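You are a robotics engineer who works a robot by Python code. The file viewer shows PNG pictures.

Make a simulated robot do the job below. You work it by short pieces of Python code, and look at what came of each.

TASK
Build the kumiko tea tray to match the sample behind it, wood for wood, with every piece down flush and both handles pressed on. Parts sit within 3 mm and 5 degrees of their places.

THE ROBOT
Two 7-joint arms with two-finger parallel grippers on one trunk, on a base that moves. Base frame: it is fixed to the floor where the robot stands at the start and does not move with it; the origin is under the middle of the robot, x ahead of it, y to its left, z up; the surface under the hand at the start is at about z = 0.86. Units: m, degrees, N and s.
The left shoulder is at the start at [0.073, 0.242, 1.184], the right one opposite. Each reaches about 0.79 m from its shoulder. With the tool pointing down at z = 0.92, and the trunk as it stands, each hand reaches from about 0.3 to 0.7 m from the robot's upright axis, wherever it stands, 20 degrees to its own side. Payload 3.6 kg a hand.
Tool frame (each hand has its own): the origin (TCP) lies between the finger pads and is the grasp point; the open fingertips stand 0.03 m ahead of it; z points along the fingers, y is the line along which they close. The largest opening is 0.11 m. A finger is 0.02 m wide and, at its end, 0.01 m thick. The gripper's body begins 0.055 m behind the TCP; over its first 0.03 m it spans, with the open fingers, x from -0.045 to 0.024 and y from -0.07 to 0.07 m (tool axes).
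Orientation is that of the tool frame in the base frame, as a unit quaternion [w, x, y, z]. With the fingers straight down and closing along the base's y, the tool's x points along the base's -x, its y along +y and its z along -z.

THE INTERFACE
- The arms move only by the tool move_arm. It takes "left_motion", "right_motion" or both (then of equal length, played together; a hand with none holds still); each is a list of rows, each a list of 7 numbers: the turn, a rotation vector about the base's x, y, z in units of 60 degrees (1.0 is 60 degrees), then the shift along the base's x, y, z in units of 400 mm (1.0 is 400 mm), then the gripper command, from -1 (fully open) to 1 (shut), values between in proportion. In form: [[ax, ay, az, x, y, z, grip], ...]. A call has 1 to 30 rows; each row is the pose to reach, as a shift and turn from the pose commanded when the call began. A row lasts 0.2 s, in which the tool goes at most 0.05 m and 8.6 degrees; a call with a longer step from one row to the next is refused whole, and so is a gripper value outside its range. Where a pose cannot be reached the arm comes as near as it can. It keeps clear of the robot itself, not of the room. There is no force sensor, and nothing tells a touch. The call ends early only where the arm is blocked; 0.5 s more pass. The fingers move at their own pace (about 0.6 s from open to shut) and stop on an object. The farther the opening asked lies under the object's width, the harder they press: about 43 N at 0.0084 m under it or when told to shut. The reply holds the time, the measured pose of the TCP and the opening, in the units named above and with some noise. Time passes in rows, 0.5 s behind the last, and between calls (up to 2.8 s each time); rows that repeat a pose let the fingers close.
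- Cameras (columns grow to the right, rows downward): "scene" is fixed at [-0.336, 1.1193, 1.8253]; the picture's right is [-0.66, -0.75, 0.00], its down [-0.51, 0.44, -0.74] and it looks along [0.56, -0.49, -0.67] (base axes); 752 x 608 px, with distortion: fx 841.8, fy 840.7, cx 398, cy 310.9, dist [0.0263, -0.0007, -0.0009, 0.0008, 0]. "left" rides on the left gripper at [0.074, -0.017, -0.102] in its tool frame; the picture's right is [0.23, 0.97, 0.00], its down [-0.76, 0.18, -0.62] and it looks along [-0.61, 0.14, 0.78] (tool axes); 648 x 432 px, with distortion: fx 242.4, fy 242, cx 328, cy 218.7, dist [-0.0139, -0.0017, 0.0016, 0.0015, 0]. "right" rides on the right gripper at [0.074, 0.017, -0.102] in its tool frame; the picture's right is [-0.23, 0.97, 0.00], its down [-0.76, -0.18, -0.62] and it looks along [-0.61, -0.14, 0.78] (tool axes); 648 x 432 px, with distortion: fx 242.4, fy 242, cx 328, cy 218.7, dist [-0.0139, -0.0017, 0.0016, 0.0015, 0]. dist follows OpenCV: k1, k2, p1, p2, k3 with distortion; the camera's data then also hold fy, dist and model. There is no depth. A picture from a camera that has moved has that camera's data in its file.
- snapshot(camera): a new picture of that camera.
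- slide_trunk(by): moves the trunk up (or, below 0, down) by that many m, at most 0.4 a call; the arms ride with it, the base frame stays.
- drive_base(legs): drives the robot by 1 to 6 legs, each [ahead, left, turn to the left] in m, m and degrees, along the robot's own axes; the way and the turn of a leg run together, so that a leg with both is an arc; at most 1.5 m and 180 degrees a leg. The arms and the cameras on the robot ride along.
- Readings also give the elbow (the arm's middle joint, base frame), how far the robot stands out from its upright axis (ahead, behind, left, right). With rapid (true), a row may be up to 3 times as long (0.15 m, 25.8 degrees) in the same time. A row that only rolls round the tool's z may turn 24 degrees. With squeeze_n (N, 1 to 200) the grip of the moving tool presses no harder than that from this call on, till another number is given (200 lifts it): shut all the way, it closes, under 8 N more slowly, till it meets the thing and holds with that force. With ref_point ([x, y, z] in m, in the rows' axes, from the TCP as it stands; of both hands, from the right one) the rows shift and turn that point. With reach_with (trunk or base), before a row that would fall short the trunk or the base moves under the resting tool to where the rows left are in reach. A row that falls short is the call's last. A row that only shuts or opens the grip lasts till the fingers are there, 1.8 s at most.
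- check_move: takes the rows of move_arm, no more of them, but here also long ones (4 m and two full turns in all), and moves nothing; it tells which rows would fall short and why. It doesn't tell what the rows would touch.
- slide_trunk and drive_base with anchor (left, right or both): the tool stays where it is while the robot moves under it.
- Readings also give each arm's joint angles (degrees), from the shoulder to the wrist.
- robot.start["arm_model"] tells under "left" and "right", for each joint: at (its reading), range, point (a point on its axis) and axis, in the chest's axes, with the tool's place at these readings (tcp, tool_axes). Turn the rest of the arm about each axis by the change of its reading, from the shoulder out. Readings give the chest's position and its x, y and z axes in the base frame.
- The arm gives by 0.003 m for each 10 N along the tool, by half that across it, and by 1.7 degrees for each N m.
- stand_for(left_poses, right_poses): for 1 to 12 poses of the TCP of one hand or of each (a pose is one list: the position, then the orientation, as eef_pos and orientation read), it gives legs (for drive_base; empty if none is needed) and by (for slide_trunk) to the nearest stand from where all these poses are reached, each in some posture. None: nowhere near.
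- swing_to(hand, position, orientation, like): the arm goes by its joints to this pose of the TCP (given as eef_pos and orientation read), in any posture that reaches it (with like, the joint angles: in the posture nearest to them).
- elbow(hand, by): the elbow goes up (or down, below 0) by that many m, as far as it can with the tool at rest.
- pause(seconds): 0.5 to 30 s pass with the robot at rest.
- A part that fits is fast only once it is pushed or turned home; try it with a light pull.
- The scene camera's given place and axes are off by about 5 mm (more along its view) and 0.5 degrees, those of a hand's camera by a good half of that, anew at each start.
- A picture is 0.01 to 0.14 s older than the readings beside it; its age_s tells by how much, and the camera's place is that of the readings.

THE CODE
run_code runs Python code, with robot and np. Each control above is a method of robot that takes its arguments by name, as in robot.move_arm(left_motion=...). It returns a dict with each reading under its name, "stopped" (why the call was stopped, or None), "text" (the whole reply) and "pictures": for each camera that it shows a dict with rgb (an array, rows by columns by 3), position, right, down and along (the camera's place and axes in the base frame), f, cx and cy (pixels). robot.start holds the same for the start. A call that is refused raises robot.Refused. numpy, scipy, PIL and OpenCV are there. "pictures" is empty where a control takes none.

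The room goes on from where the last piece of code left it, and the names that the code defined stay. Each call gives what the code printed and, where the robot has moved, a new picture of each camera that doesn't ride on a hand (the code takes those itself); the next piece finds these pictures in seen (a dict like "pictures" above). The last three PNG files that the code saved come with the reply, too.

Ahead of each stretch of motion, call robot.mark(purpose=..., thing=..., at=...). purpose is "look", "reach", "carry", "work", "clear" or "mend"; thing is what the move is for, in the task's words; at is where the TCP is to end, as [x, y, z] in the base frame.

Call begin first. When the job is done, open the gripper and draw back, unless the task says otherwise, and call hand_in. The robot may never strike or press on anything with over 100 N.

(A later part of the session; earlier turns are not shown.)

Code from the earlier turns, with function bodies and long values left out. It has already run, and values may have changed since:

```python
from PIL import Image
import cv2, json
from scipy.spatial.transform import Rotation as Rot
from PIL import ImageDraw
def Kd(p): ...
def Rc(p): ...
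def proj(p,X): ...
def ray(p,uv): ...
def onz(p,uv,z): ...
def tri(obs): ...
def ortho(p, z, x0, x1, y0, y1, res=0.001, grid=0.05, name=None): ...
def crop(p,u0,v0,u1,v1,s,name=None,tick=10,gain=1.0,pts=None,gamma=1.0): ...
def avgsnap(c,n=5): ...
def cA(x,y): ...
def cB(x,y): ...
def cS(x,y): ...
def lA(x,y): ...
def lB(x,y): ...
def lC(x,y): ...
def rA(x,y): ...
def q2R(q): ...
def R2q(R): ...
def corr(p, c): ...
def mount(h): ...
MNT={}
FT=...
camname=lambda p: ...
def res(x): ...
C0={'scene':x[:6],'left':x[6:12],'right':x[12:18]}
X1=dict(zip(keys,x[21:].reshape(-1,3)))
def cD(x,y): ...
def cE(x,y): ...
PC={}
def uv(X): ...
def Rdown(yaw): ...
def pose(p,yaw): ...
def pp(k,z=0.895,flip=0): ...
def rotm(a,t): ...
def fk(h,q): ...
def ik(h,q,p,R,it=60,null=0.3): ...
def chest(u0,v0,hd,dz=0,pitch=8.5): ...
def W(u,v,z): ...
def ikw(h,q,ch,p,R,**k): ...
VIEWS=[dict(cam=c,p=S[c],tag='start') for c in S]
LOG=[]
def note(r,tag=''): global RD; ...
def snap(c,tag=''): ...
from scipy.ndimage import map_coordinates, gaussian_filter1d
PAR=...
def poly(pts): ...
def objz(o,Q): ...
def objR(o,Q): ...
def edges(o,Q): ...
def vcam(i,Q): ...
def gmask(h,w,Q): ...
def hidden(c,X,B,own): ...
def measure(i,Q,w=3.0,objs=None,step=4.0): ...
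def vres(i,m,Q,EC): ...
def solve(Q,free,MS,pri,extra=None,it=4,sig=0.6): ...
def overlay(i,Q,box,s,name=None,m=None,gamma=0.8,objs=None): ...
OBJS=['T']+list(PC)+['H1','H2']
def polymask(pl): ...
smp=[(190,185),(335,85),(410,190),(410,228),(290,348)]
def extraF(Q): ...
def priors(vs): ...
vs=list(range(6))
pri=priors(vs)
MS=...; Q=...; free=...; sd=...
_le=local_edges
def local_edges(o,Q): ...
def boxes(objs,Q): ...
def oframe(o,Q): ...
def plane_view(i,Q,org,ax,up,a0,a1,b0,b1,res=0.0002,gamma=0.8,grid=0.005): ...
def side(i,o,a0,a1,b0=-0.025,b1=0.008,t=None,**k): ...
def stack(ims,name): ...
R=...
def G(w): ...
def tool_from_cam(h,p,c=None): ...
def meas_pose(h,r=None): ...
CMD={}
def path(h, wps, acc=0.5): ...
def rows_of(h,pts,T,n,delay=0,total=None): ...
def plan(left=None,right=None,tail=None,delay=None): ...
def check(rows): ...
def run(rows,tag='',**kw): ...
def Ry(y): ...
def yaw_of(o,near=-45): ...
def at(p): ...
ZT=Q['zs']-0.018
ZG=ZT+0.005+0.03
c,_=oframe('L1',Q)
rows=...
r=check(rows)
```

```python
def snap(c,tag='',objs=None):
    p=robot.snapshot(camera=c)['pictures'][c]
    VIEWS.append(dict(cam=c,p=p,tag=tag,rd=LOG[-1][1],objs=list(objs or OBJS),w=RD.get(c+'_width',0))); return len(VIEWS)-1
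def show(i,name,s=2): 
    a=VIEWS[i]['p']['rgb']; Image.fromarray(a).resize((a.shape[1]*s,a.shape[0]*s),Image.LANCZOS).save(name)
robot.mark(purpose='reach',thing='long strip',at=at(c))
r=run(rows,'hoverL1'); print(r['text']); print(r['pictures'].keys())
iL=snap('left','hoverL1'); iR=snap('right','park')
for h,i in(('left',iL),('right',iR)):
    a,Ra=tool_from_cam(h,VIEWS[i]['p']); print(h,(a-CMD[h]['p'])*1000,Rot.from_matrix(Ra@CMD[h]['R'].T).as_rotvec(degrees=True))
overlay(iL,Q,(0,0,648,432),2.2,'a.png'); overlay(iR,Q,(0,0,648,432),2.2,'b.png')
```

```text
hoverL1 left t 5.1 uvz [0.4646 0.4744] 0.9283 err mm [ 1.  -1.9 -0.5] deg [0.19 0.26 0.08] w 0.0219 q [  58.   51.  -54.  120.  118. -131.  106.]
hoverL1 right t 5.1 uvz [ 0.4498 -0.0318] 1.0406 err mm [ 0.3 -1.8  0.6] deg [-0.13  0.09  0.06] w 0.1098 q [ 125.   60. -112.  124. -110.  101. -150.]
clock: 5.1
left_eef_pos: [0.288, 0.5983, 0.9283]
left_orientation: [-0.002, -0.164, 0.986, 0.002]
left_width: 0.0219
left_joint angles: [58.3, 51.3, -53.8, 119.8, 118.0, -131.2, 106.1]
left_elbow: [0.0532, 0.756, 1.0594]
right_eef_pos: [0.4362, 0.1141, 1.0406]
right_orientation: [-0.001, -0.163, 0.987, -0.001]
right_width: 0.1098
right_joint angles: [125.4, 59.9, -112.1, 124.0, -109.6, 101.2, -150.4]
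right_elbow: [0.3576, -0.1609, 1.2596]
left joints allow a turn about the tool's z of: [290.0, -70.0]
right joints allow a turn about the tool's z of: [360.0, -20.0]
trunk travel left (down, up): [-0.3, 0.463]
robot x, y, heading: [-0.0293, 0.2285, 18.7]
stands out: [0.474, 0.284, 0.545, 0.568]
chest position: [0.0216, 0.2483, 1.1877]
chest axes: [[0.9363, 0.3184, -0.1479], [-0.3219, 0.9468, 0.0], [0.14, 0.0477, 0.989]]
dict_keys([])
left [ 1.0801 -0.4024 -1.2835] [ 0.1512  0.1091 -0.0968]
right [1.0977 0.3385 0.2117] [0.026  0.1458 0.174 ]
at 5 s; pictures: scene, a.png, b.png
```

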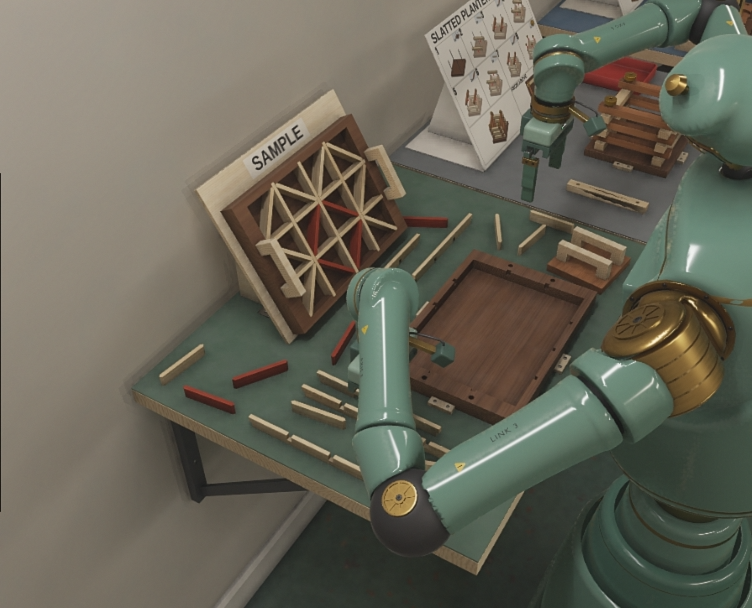

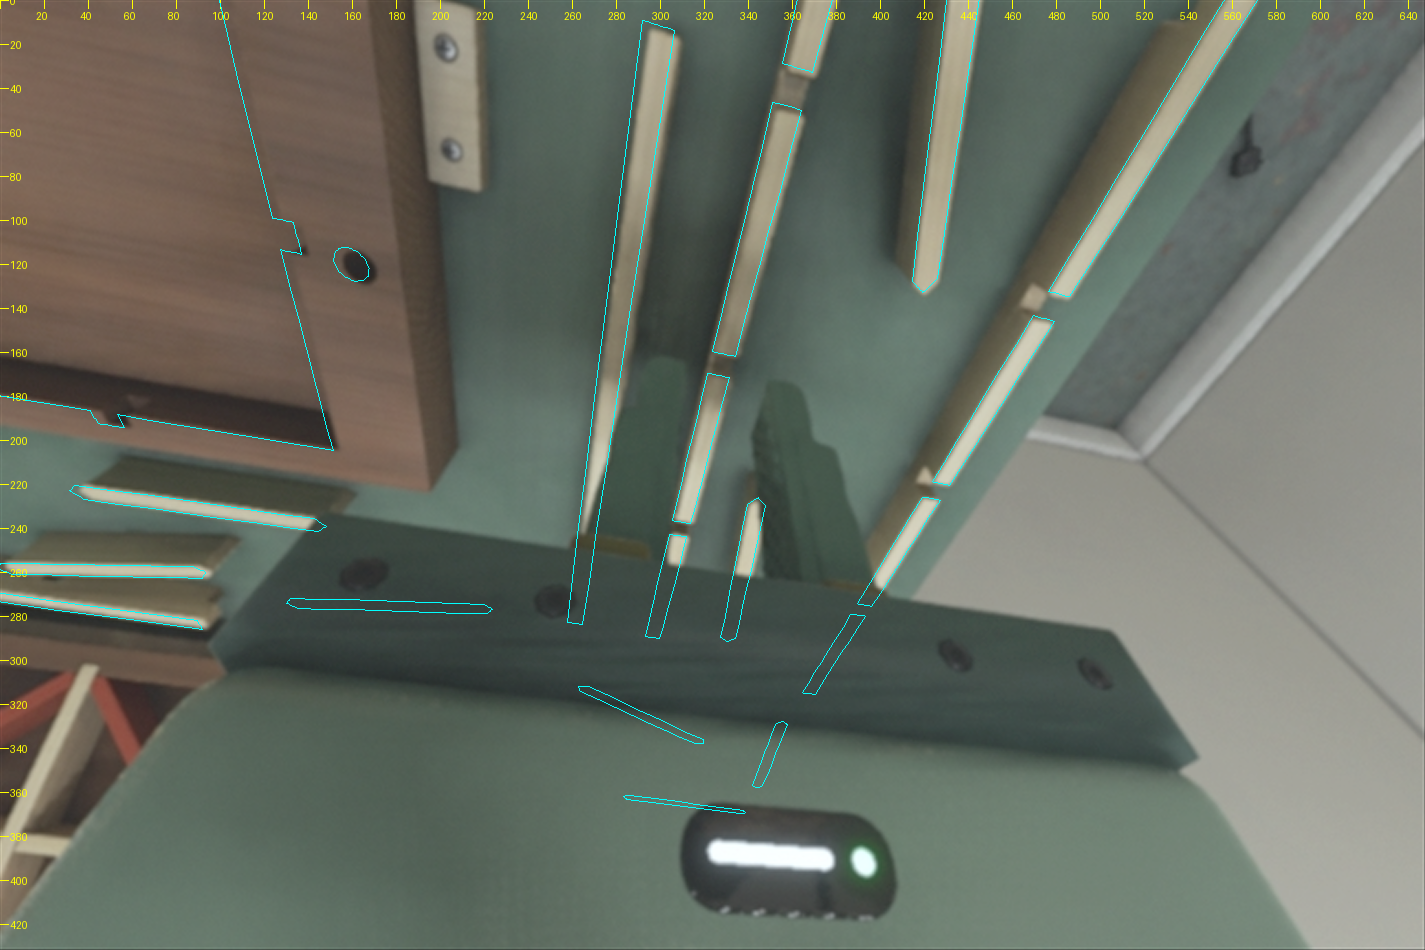

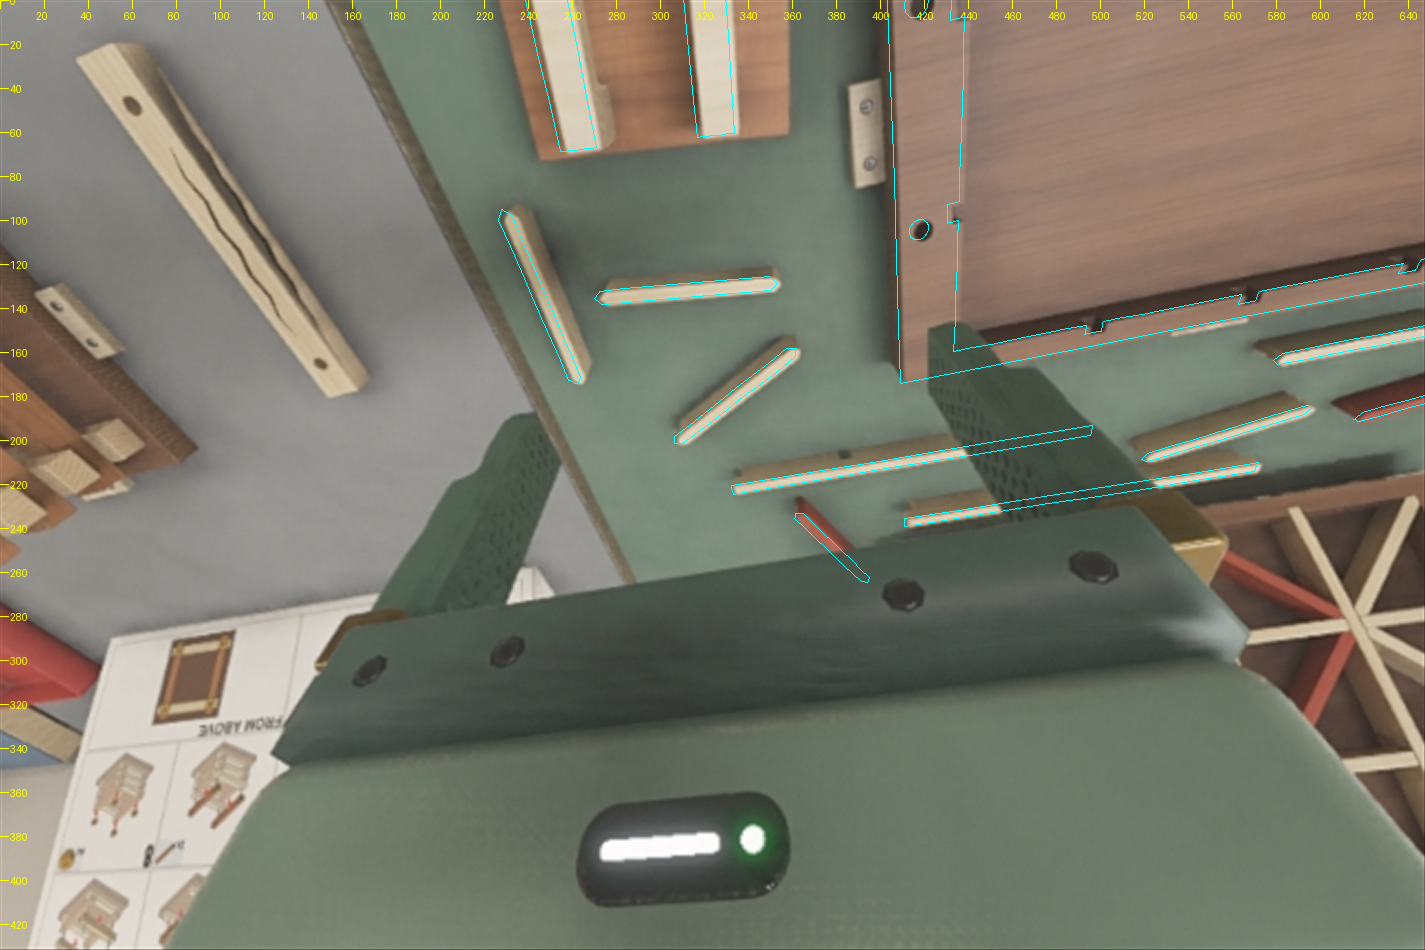

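```python
def priors(vs,sp=0.0007,sr=0.0015):
    pri={}
    for j in range(6):
        pri[f'scene.{j}']=(0,0.005 if j<3 else 0.007)
        for h in('left','right'): pri[f'{h}.{j}']=(0,0.0025 if j<3 else 0.004)
        for i in vs:
            if VIEWS[i]['cam']!='scene': pri[f'v{i}.{j}']=(0,sp if j<3 else sr)
    for c in('left','right','scene'):
        for t in 'TP': pri[f'b{c}{t}']=(0,0.3)
    return pri
VIEWS[1]['rd']=VIEWS[2]['rd']=robot.start
def mountc(h,Q): return np.array([Q[f'{h}.{j}'] for j in range(6)])
def vtool(i,Q): h=VIEWS[i]['cam']; return tool_from_cam(h,vcam(i,Q),mountc(h,Q))
def report(vs):
    for i in vs:
        v=VIEWS[i]; h=v['cam']
        if h=='scene': continue
        p,R=vtool(i,Q); a,Ra=tool_from_cam(h,v['p']); b,Rb=meas_pose(h,v['rd']); f=lambda x,X:f"{np.round((x-p)*1000,1)} {np.round(Rot.from_matrix(X@R.T).as_rotvec(degrees=True),2)}"
        s=f(v['rd']['cmd'][h]['p'],v['rd']['cmd'][h]['R']) if 'cmd' in v['rd'] else ''
        print(i,h,v['tag'],'| cam',f(a,Ra),'| tcp',f(b,Rb),'| cmd',s)
vs=list(range(8)); pri=priors(vs)
for w in(4,2.5,1.5):
    MS={i:measure(i,Q,w) for i in vs}
    free=list(PAR)+[k for k in pri if k not in PAR]
    Q,sd,r0=solve(Q,free,MS,pri,extraF,it=3)
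print({i:(len(r),round(float(np.median(np.abs(r))),2)) for i,r in r0.items()})
print({k:round(float(Q[k]),5) for k in free if '.' not in k or k[0]=='T'})
for c_ in('scene','left','right'): print(c_,mountc(c_,Q))
report(vs)
overlay(6,Q,(220,0,480,280),4.5,'a.png',MS[6]); crop(VIEWS[6]['p'],270,140,400,270,8,'b.png',gamma=0.6)
```

```text
{0: (781, 0.06), 1: (1038, 0.06), 2: (517, 0.06), 3: (509, 0.08), 4: (975, 0.08), 5: (592, 0.06), 6: (692, 0.1), 7: (540, 0.06)}
{'T.x': 0.32292, 'T.y': 0.3384, 'T.a': 0.3292, 'T.z': 0.88427, 'iu': 0.1047, 'iv': 0.14088, 'ou': 0.11738, 'ov': 0.16844, 'sw': 0.00392, 'sd': 0.00498, 'pt': 0.07206, 'hu': 0.04001, 'hv': 0.1582, 'hr': 0.00442, 'zs': 0.87625, 'th': 0.0033, 'Ll': 0.1448, 'Lc': 0.10885, 'Ld': 0.04545, 'nw': 0.00399, 'zh': 0.90817, 'Lh': 0.04979, 'Hw': 0.0067, 'bleftT': 0.29035, 'bleftP': 0.32659, 'brightT': 0.14808, 'brightP': 0.19373, 'bsceneT': 0.07341, 'bsceneP': 0.11829}
scene [-0.0026 -0.0012  0.0053 -0.0006  0.0038 -0.0062]
left [-0.0007 -0.0007  0.0008 -0.0022  0.0055  0.0051]
right [-0.0013 -0.0002 -0.0005  0.0005 -0.0002 -0.0016]
1 left start | cam [-0.8 -1.2  0.2] [-0.04 -0.    0.01] | tcp [ 0.5 -0.8  0.3] [-0.07 -0.12  0.16] | cmd 
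2 right start | cam [-0.3 -0.1 -0.2] [-0.07  0.03 -0.04] | tcp [-1.  -1.4  0.4] [ 0.17  0.1  -0.06] | cmd 
3 left A | cam [-0.1 -0.7  0.4] [-0.04  0.01 -0.01] | tcp [-0.1 -0.9 -0. ] [-0.04  0.06 -0.01] | cmd 
4 right A | cam [ 0.7 -0.1  0.6] [ 0.03 -0.05  0.04] | tcp [-0.1 -0.4  0.2] [-0.19 -0.03 -0.14] | cmd 
6 left hoverL1 | cam [ 0.4  0.7 -0.9] [-0.01 -0.   -0.06] | tcp [ 0.3 -0.8 -0.1] [0.03 0.15 0.12] | cmd [-0.7  1.1  0.4] [-0.16 -0.11  0.04]
7 right park | cam [ 0.2  1.3 -0.2] [0.09 0.02 0.02] | tcp [-0.6 -0.8  0.2] [-0.07 -0.03 -0.1 ] | cmd [-0.9  0.9 -0.4] [ 0.06 -0.13 -0.16]
at 5 s; pictures: a.png, b.png
```

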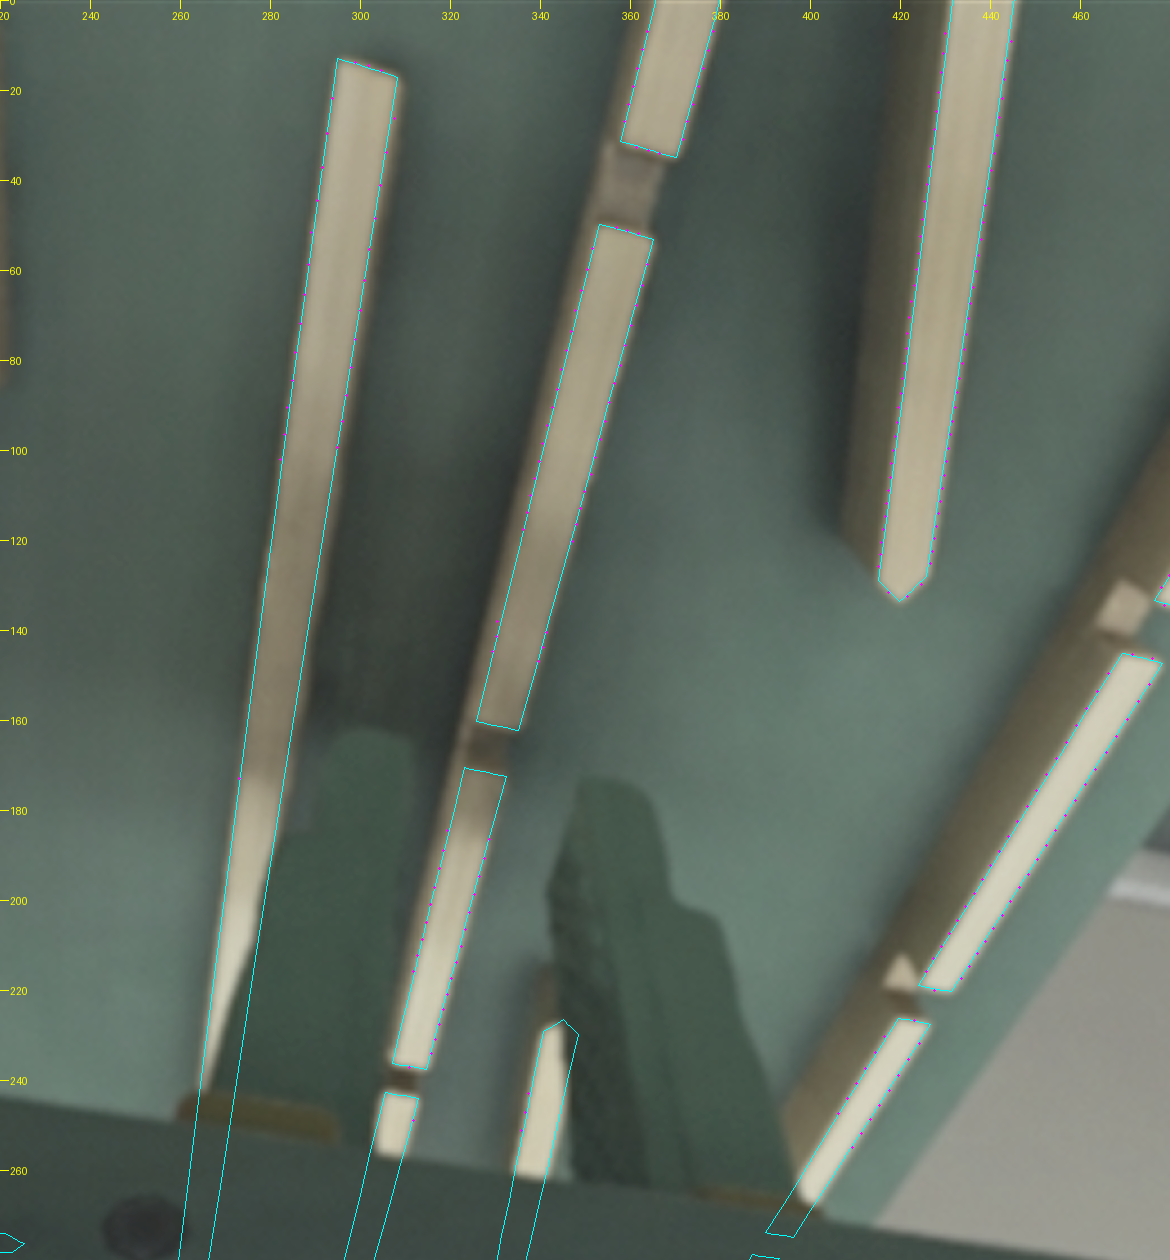

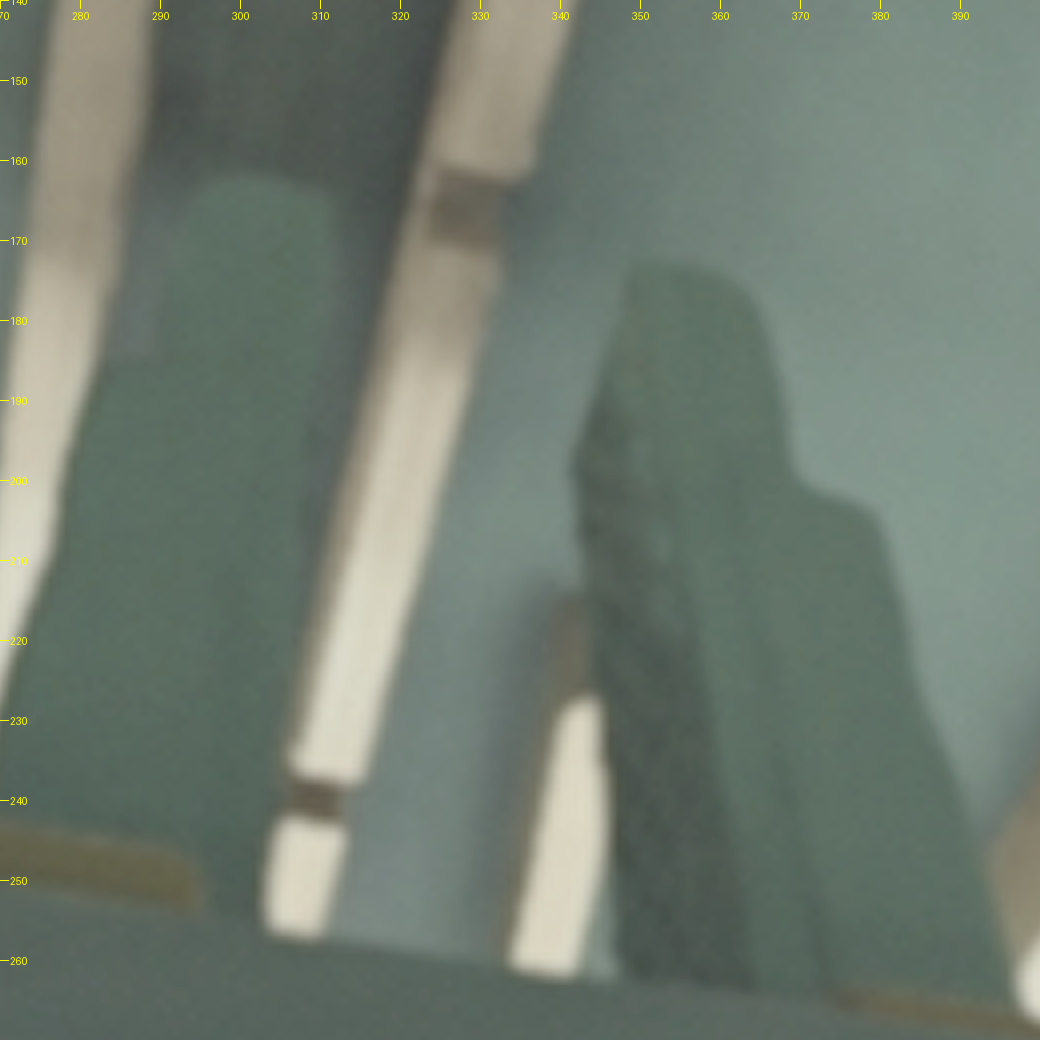

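```python
def fuse(i):
    v=VIEWS[i]; h=v['cam']
    if h=='scene': return
    a,Ra=tool_from_cam(h,v['p']); b,Rb=meas_pose(h,v['rd'])
    p=0.35*a+0.65*b; R=Rot.from_rotvec(0.35*Rot.from_matrix(Rb@Ra.T).as_rotvec()).as_matrix()@Ra
    m=MNT[h]; pp={k:x for k,x in v['p'].items() if k!='rgb'}; pp['position']=p+R@m['position']; pp['right'],pp['down'],pp['along']=Rc(m)@R.T; v['pp']=pp
for i in range(len(VIEWS)): fuse(i)
def snap(c,tag='',objs=None):
    p=robot.snapshot(camera=c)['pictures'][c]
    VIEWS.append(dict(cam=c,p=p,tag=tag,rd=LOG[-1][1],objs=list(objs or OBJS),w=RD.get(c+'_width',0))); fuse(len(VIEWS)-1); return len(VIEWS)-1
pri=priors(vs,0.0005,0.001)
Q,sd,r0=solve(Q,free,MS,pri,extraF,it=4)
print({k:round(float(Q[k]),5) for k in free if '.' not in k or k[0]=='T'})
for c_ in('scene','left','right'): print(c_,mountc(c_,Q))
report(vs)
def sync(h,i):
    # take the pose seen in view i as the pose that is being commanded (free air only)
    p,R=vtool(i,Q); print('sync',h,np.round((p-CMD[h]['p'])*1000,2),np.round(Rot.from_matrix(R@CMD[h]['R'].T).as_rotvec(degrees=True),2)); CMD[h]['p']=p; CMD[h]['R']=R
sync('left',6); sync('right',7)
ZT=Q['zs']-0.018; ZG=ZT+0.005+0.03
c,_=oframe('L1',Q); c[2]=ZG
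robot.mark(purpose='reach',thing='long strip',at=at(c))
rows=plan(left=[dict(p=c,R=Ry(yaw_of('L1')),v=0.08)],tail={'left':1.0})
r=run(rows,'gripL1')
i=snap('left','gripL1'); print(i); overlay(i,Q,(220,0,480,280),4.5,'a.png')
```

```text
{'T.x': 0.32277, 'T.y': 0.33783, 'T.a': 0.32845, 'T.z': 0.88436, 'iu': 0.1047, 'iv': 0.14091, 'ou': 0.11738, 'ov': 0.16846, 'sw': 0.00393, 'sd': 0.00498, 'pt': 0.07205, 'hu': 0.04002, 'hv': 0.15822, 'hr': 0.00442, 'zs': 0.87632, 'th': 0.0033, 'Ll': 0.14479, 'Lc': 0.10886, 'Ld': 0.04546, 'nw': 0.00399, 'zh': 0.90821, 'Lh': 0.04981, 'Hw': 0.0067, 'bleftT': 0.29164, 'bleftP': 0.32705, 'brightT': 0.15328, 'brightP': 0.19415, 'bsceneT': 0.07463, 'bsceneP': 0.11845}
scene [-0.0029 -0.0013  0.0056 -0.0005  0.0044 -0.0057]
left [-0.0006 -0.0007  0.0007 -0.0023  0.0046  0.006 ]
right [-0.0014 -0.0002 -0.0004  0.0007 -0.0001 -0.0015]
1 left start | cam [-0.7 -0.7  0.2] [-0.03 -0.01 -0.02] | tcp [ 0.6 -0.3  0.2] [-0.06 -0.12  0.13] | cmd 
2 right start | cam [ 0.   0.7 -0.4] [-0.08  0.   -0.02] | tcp [-0.7 -0.6  0.2] [ 0.16  0.07 -0.04] | cmd 
3 left A | cam [-0.2 -0.4  0.5] [-0.03  0.   -0.03] | tcp [-0.3 -0.5 -0. ] [-0.02  0.05 -0.02] | cmd 
4 right A | cam [0.9 0.3 0.5] [ 0.06 -0.04  0.08] | tcp [0.1 0.  0.1] [-0.16 -0.02 -0.1 ] | cmd 
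6 left hoverL1 | cam [ 0.2  1.2 -0.9] [-0.   -0.02 -0.09] | tcp [ 0.2 -0.3 -0.1] [0.03 0.13 0.09] | cmd [-0.9  1.6  0.4] [-0.15 -0.13  0.01]
7 right park | cam [ 0.5  2.  -0.4] [0.1  0.02 0.05] | tcp [-0.2 -0.1 -0. ] [-0.06 -0.03 -0.07] | cmd [-0.6  1.7 -0.6] [ 0.07 -0.12 -0.12]
sync left [ 0.85 -1.58 -0.36] [ 0.15  0.13 -0.01]
sync right [ 0.56 -1.66  0.64] [-0.07  0.12  0.12]
gripL1 left t 6.7 uvz [0.4645 0.4771] 0.8935 err mm [-0.1  0.4  0.2] deg [-0.21 -0.15  0.1 ] w 0.006 q [  50.   50.  -50.  118.  110. -128.  101.]
8
at 7 s; pictures: scene, a.png
```

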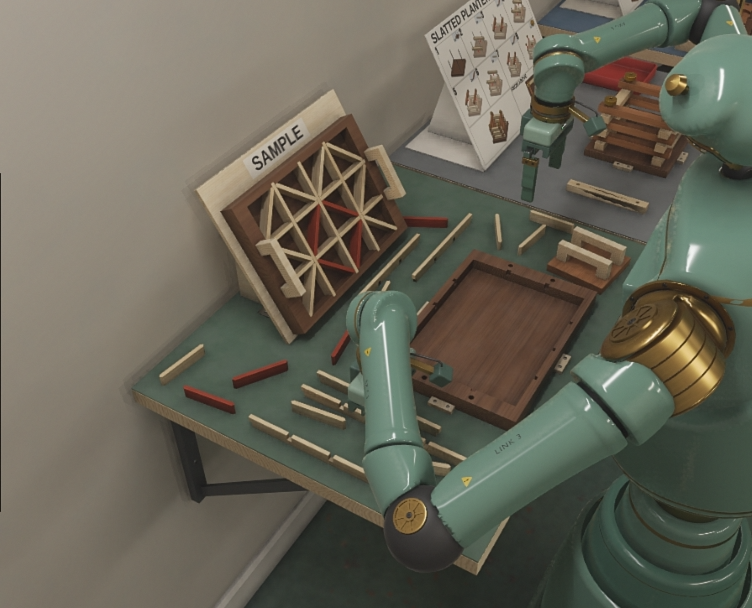

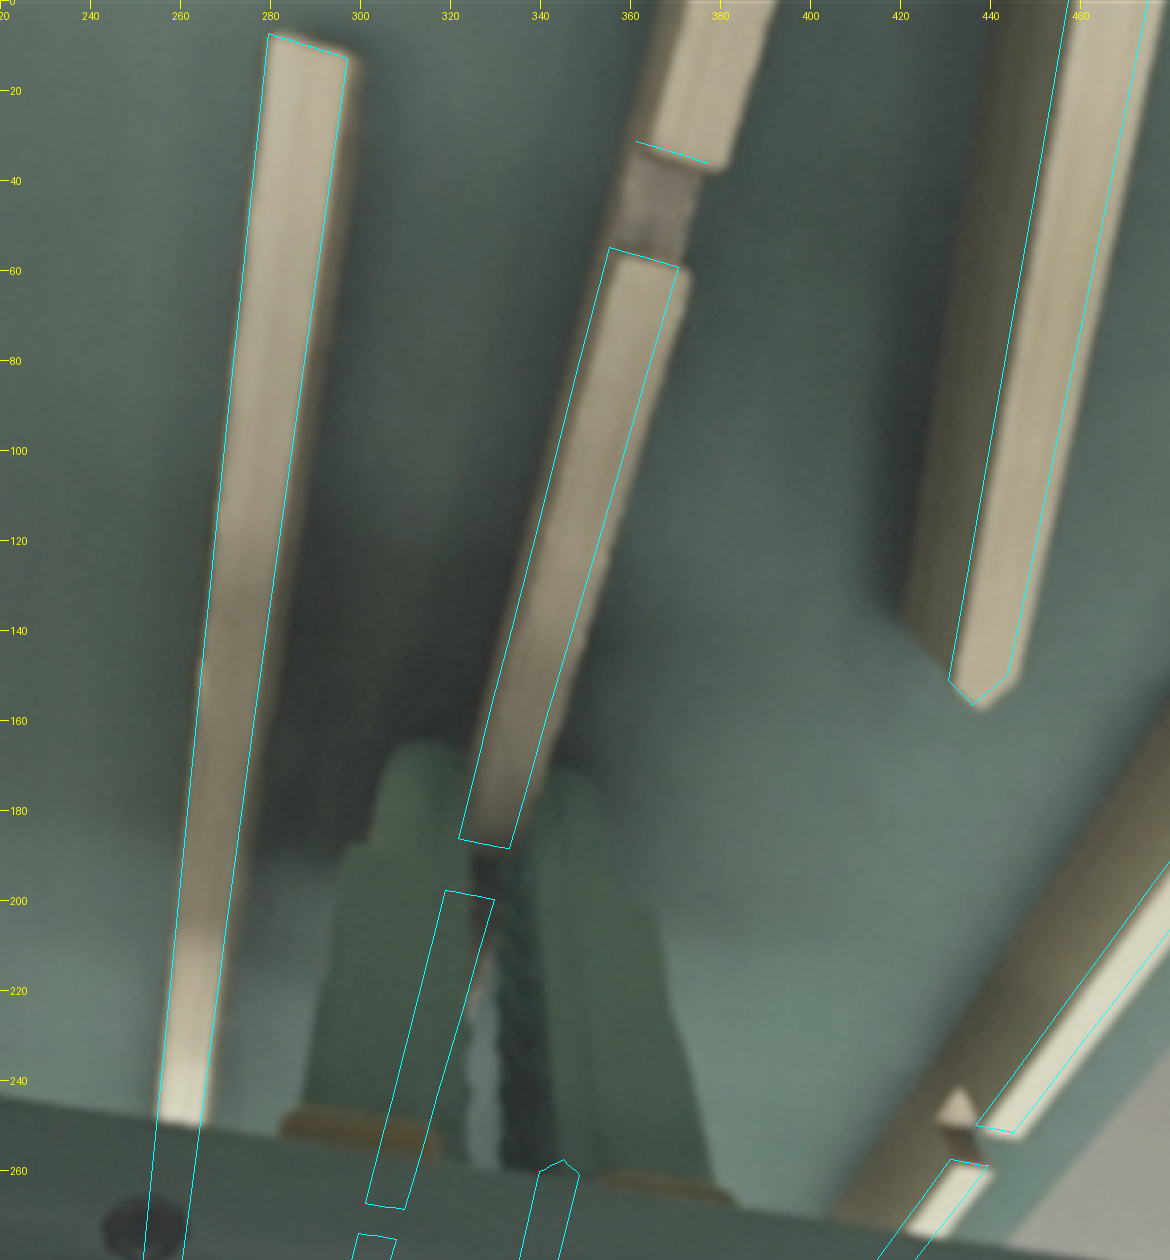

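```python
F0=Rdown(0)
_gm=gmask
def halfdims(o,Q): return {'L':Q['Ll'],'C':Q['Lc'],'H':Q['Lh']}.get(o[0],Q['Ld']),(Q['Hw'] if o[0]=='H' else Q['th']),(0.036 if o[0]=='H' else 0.018)
def boxes(objs,Q):
    B=[]
    for o in objs:
        if o=='T': continue
        L,t,H=halfdims(o,Q); R=objR(o,Q)
        B.append((o,np.array([Q[o+'.x'],Q[o+'.y'],objz(o,Q)])-R[:,2]*(H/2+0.0003),R,np.array([L-(0.002 if o[0] in 'WR' else 0),t,H/2])))
    B.append(('Tb',np.array([Q['T.x'],Q['T.y'],Q['T.z']-0.0135]),objR('T',Q),np.array([Q['ou'],Q['ov'],0.013])))
    return B
def heldmask(h,o,Q):
    m=corr(MNT[h],mountc(h,Q)); L,t,H=halfdims(o,Q); c,R=oframe(o,Q); M=np.zeros((432,648),np.uint8)
    xs=np.linspace(-L,L,13)
    for a,b in zip(xs[:-1],xs[1:]):
        X=(np.array([[x,y,z] for x in(a,b) for y in(-t,t) for z in(0,-H-(0.012 if o[0]=='H' else 0))])@R.T+c)@F0; q=proj(m,X)
        if q.min()>-3000 and q.max()<3000: cv2.fillConvexPoly(M,cv2.convexHull(np.round(q).astype(np.int32)),1)
    return cv2.dilate(M,np.ones((9,9),np.uint8))
def measure(i,Q,w=3.0,objs=None,step=4.0):
    v=VIEWS[i]; cam=vcam(i,Q); img=v['p']['rgb'].astype(np.float32); Hh,Ww=img.shape[:2]
    M=gmask(v['cam'],v['w'],Q) if v['cam']!='scene' else np.zeros((Hh,Ww),np.uint8)
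    if 'mask' in v: M=M|v['mask']
    if v.get('held'): M=M|heldmask(v['cam'],v['held'],Q)
    B=boxes(v['objs'],Q); out={}
    ss=np.arange(-w-2.5,w+2.51,0.25)
    for o in (objs or v['objs']):
        if o not in v['objs'] or o in v.get('skip',()): continue
        E=edges(o,Q); ei=[];fr=[]
        pe=proj(cam,E); ln=np.minimum(np.linalg.norm(pe[:,1]-pe[:,0],axis=1),3000); l3=np.linalg.norm(E[:,1]-E[:,0],axis=1)
        ln=np.where(pe.min((1,2))<-9000,l3*1500,ln)
        for j in range(len(E)):
            l=min(ln[j],l3[j]*2500); n=max(1,int(l/(step if l3[j]>0.012 else 2.5))); 
            if l<1.2: continue
            ei+=[j]*n; fr+=list(0.2+0.6*(np.arange(n)+0.5)/n if l<12 else (2.5+(l-5)*(np.arange(n)+0.5)/n)/l)
        if not ei: continue
        ei=np.array(ei);fr=np.array(fr); D=E[ei,1]-E[ei,0]; X=E[ei,0]+fr[:,None]*D
        p=proj(cam,X); t=proj(cam,X+D/np.linalg.norm(D,axis=1,keepdims=True)*1e-4)-p; t/=np.linalg.norm(t,axis=1,keepdims=True)+1e-12
        n=np.c_[-t[:,1],t[:,0]]
        ok=(p[:,0]>6)&(p[:,0]<Ww-7)&(p[:,1]>6)&(p[:,1]<Hh-7)
        ok[ok]&=M[np.round(p[ok,1]).astype(int),np.round(p[ok,0]).astype(int)]==0
        ok&=~hidden(cam['position'],X,B,o)
        if o.endswith('p') or o=='T':
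            # leave out edges that abut another piece in the tray
            Xo=X+np.cross(D/np.linalg.norm(D,axis=1,keepdims=True),[0,0,1])*0.0015
            for o2,cen,R,hs in B:
                if o2!=o and o2.endswith('p'): ok&=~np.all(np.abs((Xo-cen)@R)[:,:2]<hs[:2]+0.0015,axis=1)
        if not ok.any(): continue
        ei,fr,p,t,n=ei[ok],fr[ok],p[ok],t[ok],n[ok]; half=np.minimum(1.5,ln[ei]/8)
        pr=0
        for a in(-1,0,1):
            q=p[:,None]+ss[None,:,None]*n[:,None]+(a*half[:,None]*t)[:,None]
            pr=pr+cv2.remap(img,q[...,0].astype(np.float32),q[...,1].astype(np.float32),cv2.INTER_CUBIC)/3
        g=gaussian_filter1d(pr,2.0,axis=1,order=1)*4
        if o[0]=='T': sg=np.linalg.norm(g*[1,1,1],axis=2)/1.7; thr=3
        elif o[0]=='R': sg=-g[...,0]; thr=4
        else: sg=-g.mean(2); thr=4.5
        pk=(sg[:,1:-1]>=sg[:,:-2])&(sg[:,1:-1]>sg[:,2:])&(np.abs(ss[1:-1])<=w)
        sc_=np.where(pk,sg[:,1:-1]*np.exp(-0.5*(ss[1:-1]/w)**2),0); j=sc_.argmax(1)+1; r=np.arange(len(j))
        a,b,c=sg[r,j-1],sg[r,j],sg[r,j+1]; s0=ss[j]+0.25*0.5*(a-c)/(a-2*b+c-1e-9)
        good=(sc_.max(1)>0)&(b>thr)
        ins=pr[r,np.clip(j-6,0,len(ss)-1)]
        if o[0]=='T': good&=(ins[:,0]>ins[:,1]*1.1)
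        elif o[0]=='R': good&=ins[:,0]>ins[:,1]*1.35
        else: good&=(ins[:,0]>ins[:,1]*0.98)&(ins[:,0]>80)
        if good.any(): out[o]=(ei[good],fr[good],(p+s0[:,None]*n)[good],n[good],np.minimum(1,b[good]/10))
    return out
def heldview(i,o):
    v=VIEWS[i]; h=v['cam']; m=MNT[h]; pp=dict(m); pp['position']=F0@m['position']; pp['right'],pp['down'],pp['along']=Rc(m)@F0.T
    VIEWS.append(dict(cam=h,p=v['p'],pp=pp,tag='held'+o,objs=[o],w=v['w'],pseudo=i)); v['held']=o
    return len(VIEWS)-1
def priors(vs,sp=0.0005,sr=0.001):
    pri={}
    for j in range(6):
        pri[f'scene.{j}']=(0,0.005 if j<3 else 0.007)
        for h in('left','right'): pri[f'{h}.{j}']=(0,0.0025 if j<3 else 0.004)
        for i in vs:
            if VIEWS[i]['cam']!='scene' and 'pseudo' not in VIEWS[i]: pri[f'v{i}.{j}']=(0,sp if j<3 else sr)
    for c in('left','right','scene'):
        for t in 'TP': pri[f'b{c}{t}']=(0,0.3)
    return pri
OBJS.remove('L1'); VIEWS[8]['objs'].remove('L1')
Q.update({'L1h.x':0.,'L1h.y':0.,'L1h.a':0.,'L1h.z':Q['zs']-ZG,'L1h.p':0.})
j=heldview(8,'L1h')
vs=list(range(10)); pri=priors(vs)
HP={'L1h.y':(0,0.00007),'L1h.a':(0,0.001),'L1h.p':(0,0.002),'L1h.x':(0,0.002),'L1h.z':(Q['zs']-ZG,0.002)}
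ONT=[(8,'L1h')]
def extraA(Q):
    r=list(extraF(Q))
    for i,o in ONT: r.append((vtool(i,Q)[0][2]+Q[o+'.z']-Q['zs'])/0.00015)
    return np.array(r)
pri.update(HP)
for w in(4,2.5,1.5):
    MS={i:measure(i,Q,w) for i in vs}
    free=list(PAR)+[k for k in pri if k not in PAR]
    Q,sd,r0=solve(Q,free,MS,pri,extraA,it=3)
print({i:(len(r),round(float(np.median(np.abs(r))),2)) for i,r in r0.items()})
print({k:round(float(Q[k]),5) for k in free if '.' not in k or k[0]=='T' or k[:3]=='L1h'})
for c_ in('scene','left','right'): print(c_,mountc(c_,Q),np.array([sd[f'{c_}.{j}'] for j in range(6)]))
report(range(9)); print(extraA(Q))
p,R=vtool(8,Q); print('strip before, in tool',F0@R.T@(oframe('L1',Q)[0]-p))
overlay(9,Q,(280,0,420,220),5.5,'a.png',MS[9])
```

```text
{0: (791, 0.06), 1: (1055, 0.07), 2: (521, 0.06), 3: (528, 0.08), 4: (992, 0.08), 5: (595, 0.06), 6: (702, 0.1), 7: (551, 0.06), 8: (569, 0.14), 9: (69, 0.11)}
{'T.x': 0.32267, 'T.y': 0.33769, 'T.a': 0.32877, 'T.z': 0.88488, 'iu': 0.10457, 'iv': 0.14075, 'ou': 0.1173, 'ov': 0.16833, 'sw': 0.0039, 'sd': 0.00495, 'pt': 0.07196, 'hu': 0.03997, 'hv': 0.15805, 'hr': 0.00444, 'zs': 0.8769, 'th': 0.00329, 'Ll': 0.14462, 'Lc': 0.10872, 'Ld': 0.0454, 'nw': 0.00399, 'zh': 0.9087, 'Lh': 0.04975, 'Hw': 0.00668, 'bleftT': 0.27397, 'bleftP': 0.33621, 'brightT': 0.13317, 'brightP': 0.20075, 'bsceneT': 0.05435, 'bsceneP': 0.12325, 'L1h.y': 3e-05, 'L1h.a': -0.00043, 'L1h.p': 0.00034, 'L1h.x': 0.0002, 'L1h.z': -0.01595}
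scene [-0.0021 -0.0016  0.0068 -0.0004  0.0041 -0.0058] [0.0012 0.001  0.0013 0.0007 0.0009 0.0007]
left [-0.001  -0.0008  0.0006 -0.0022  0.0051  0.0056] [0.0001 0.0003 0.0005 0.0008 0.0008 0.0008]
right [-0.0014 -0.0001 -0.0005  0.0007  0.0003 -0.0017] [0.0003 0.0003 0.0005 0.001  0.0009 0.0009]
1 left start | cam [-0.7 -0.9 -0. ] [-0.03 -0.01 -0.01] | tcp [ 0.6 -0.5 -0. ] [-0.06 -0.12  0.14] | cmd 
2 right start | cam [-0.1  0.6 -0.4] [-0.08  0.   -0.02] | tcp [-0.8 -0.7  0.2] [ 0.15  0.08 -0.04] | cmd 
3 left A | cam [-0.2 -0.3  0.3] [-0.02  0.01 -0.02] | tcp [-0.3 -0.4 -0.1] [-0.01  0.06 -0.01] | cmd 
4 right A | cam [0.9 0.5 0.4] [ 0.06 -0.04  0.08] | tcp [ 0.1  0.2 -0. ] [-0.15 -0.02 -0.1 ] | cmd 
6 left hoverL1 | cam [ 0.4  1.2 -1.3] [ 0.   -0.02 -0.08] | tcp [ 0.4 -0.4 -0.5] [0.04 0.14 0.1 ] | cmd [-0.7  1.6 -0. ] [-0.15 -0.13  0.02]
7 right park | cam [ 0.6  1.9 -0.5] [0.09 0.02 0.05] | tcp [-0.2 -0.2 -0.1] [-0.07 -0.03 -0.07] | cmd [-0.5  1.6 -0.7] [ 0.06 -0.12 -0.12]
8 left gripL1 | cam [-0.6  0.5  1.4] [-0.02 -0.01 -0.03] | tcp [0.2 0.1 0.6] [ 0.03 -0.07  0.03] | cmd [ 0.3 -0.4  0.4] [ 0.24  0.08 -0.07]
[ 0.8085 -0.7789  0.7612  0.0801  0.7793  0.433  -0.6143  1.1757  0.0761 -0.626   0.8604  0.7818 -0.0284 -0.7769 -0.1974  0.692   0.1896]
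strip before, in tool [-0.0002 -0.0007 -0.016 ]
at 7 s; pictures: a.png
```

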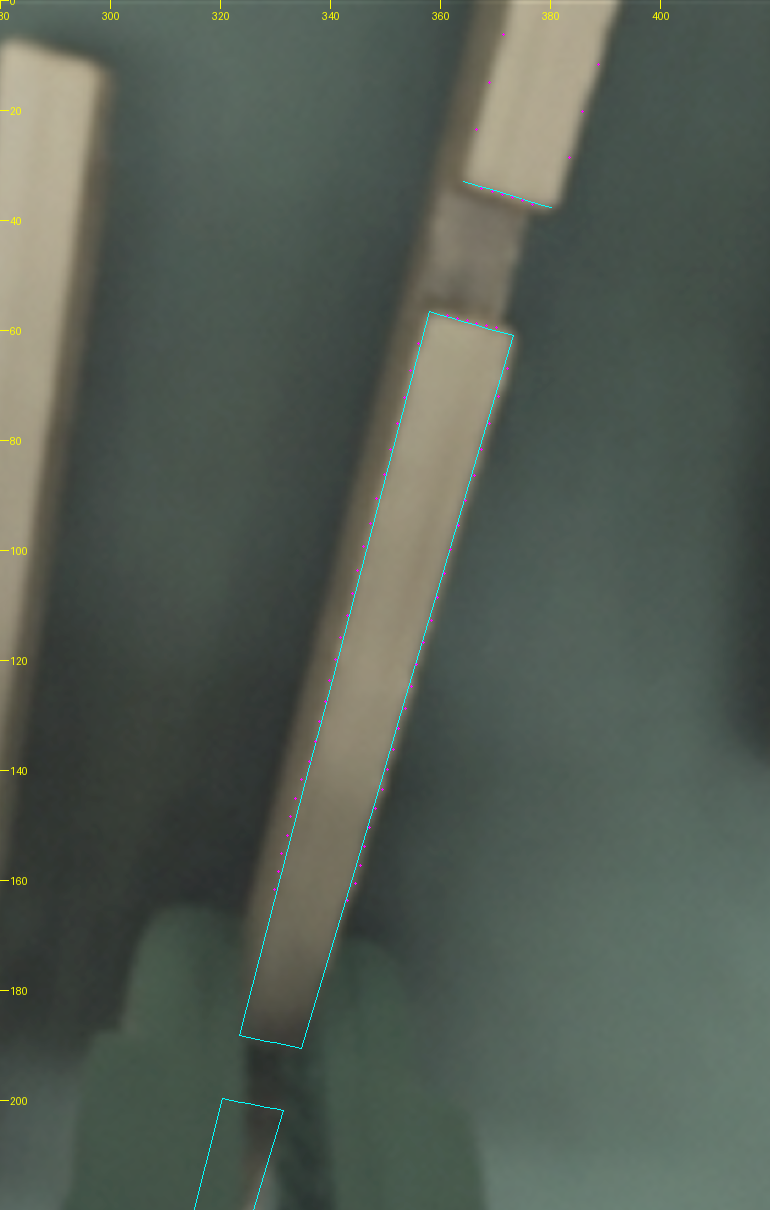

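```python
def tray_pose(a,b,yaw,dz=0):
    c,R=oframe('T',Q); return c+R[:,0]*a+R[:,1]*b+[0,0,dz], R@Rot.from_euler('z',yaw,degrees=True).as_matrix()
def tool_for(o,pc,Rp):
    # tool pose that puts held piece o (its top centre) at pc with axes Rp
    c,Rh=oframe(o,Q); Rf=Rp@Rh.T
    return pc-Rf@c, Rf@F0
sync('left',8)
p1,R1=tool_for('L1h',*tray_pose(0.036,0,-90,0.018+0.005))
p0=CMD['left']['p']
rows=plan(left=[dict(p=p0+[0,0,0.055],r=0.03,v=0.15),dict(p=p1+[0,0,0.025],R=R1,r=0.02),dict(p=p1,v=0.08)])
check(rows)
robot.mark(purpose='carry',thing='long strip',at=at(p1))
r=run(rows,'carryL1')
iL=snap('left','hoverP L1'); jL=heldview(iL,'L1h'); iR=snap('right','see L1')
print(iL,jL,iR)
overlay(iL,Q,(0,0,648,432),2.2,'a.png'); crop(VIEWS[iR]['p'],400,40,648,200,5,'b.png')
```

```text
sync left [-0.28  0.36 -0.44] [-0.24 -0.08  0.07]
check: 15 rows; every row is in reach
carryL1 left t 10.1 uvz [0.4492 0.2152] 0.9252 err mm [-0.1 -1.6  1.4] deg [ 0.05 -0.15  0.2 ] w 0.006 q [  68.    8.  -70.  102.  116. -140.   48.]
10 11 12
at 10 s; pictures: scene, a.png, b.png
```

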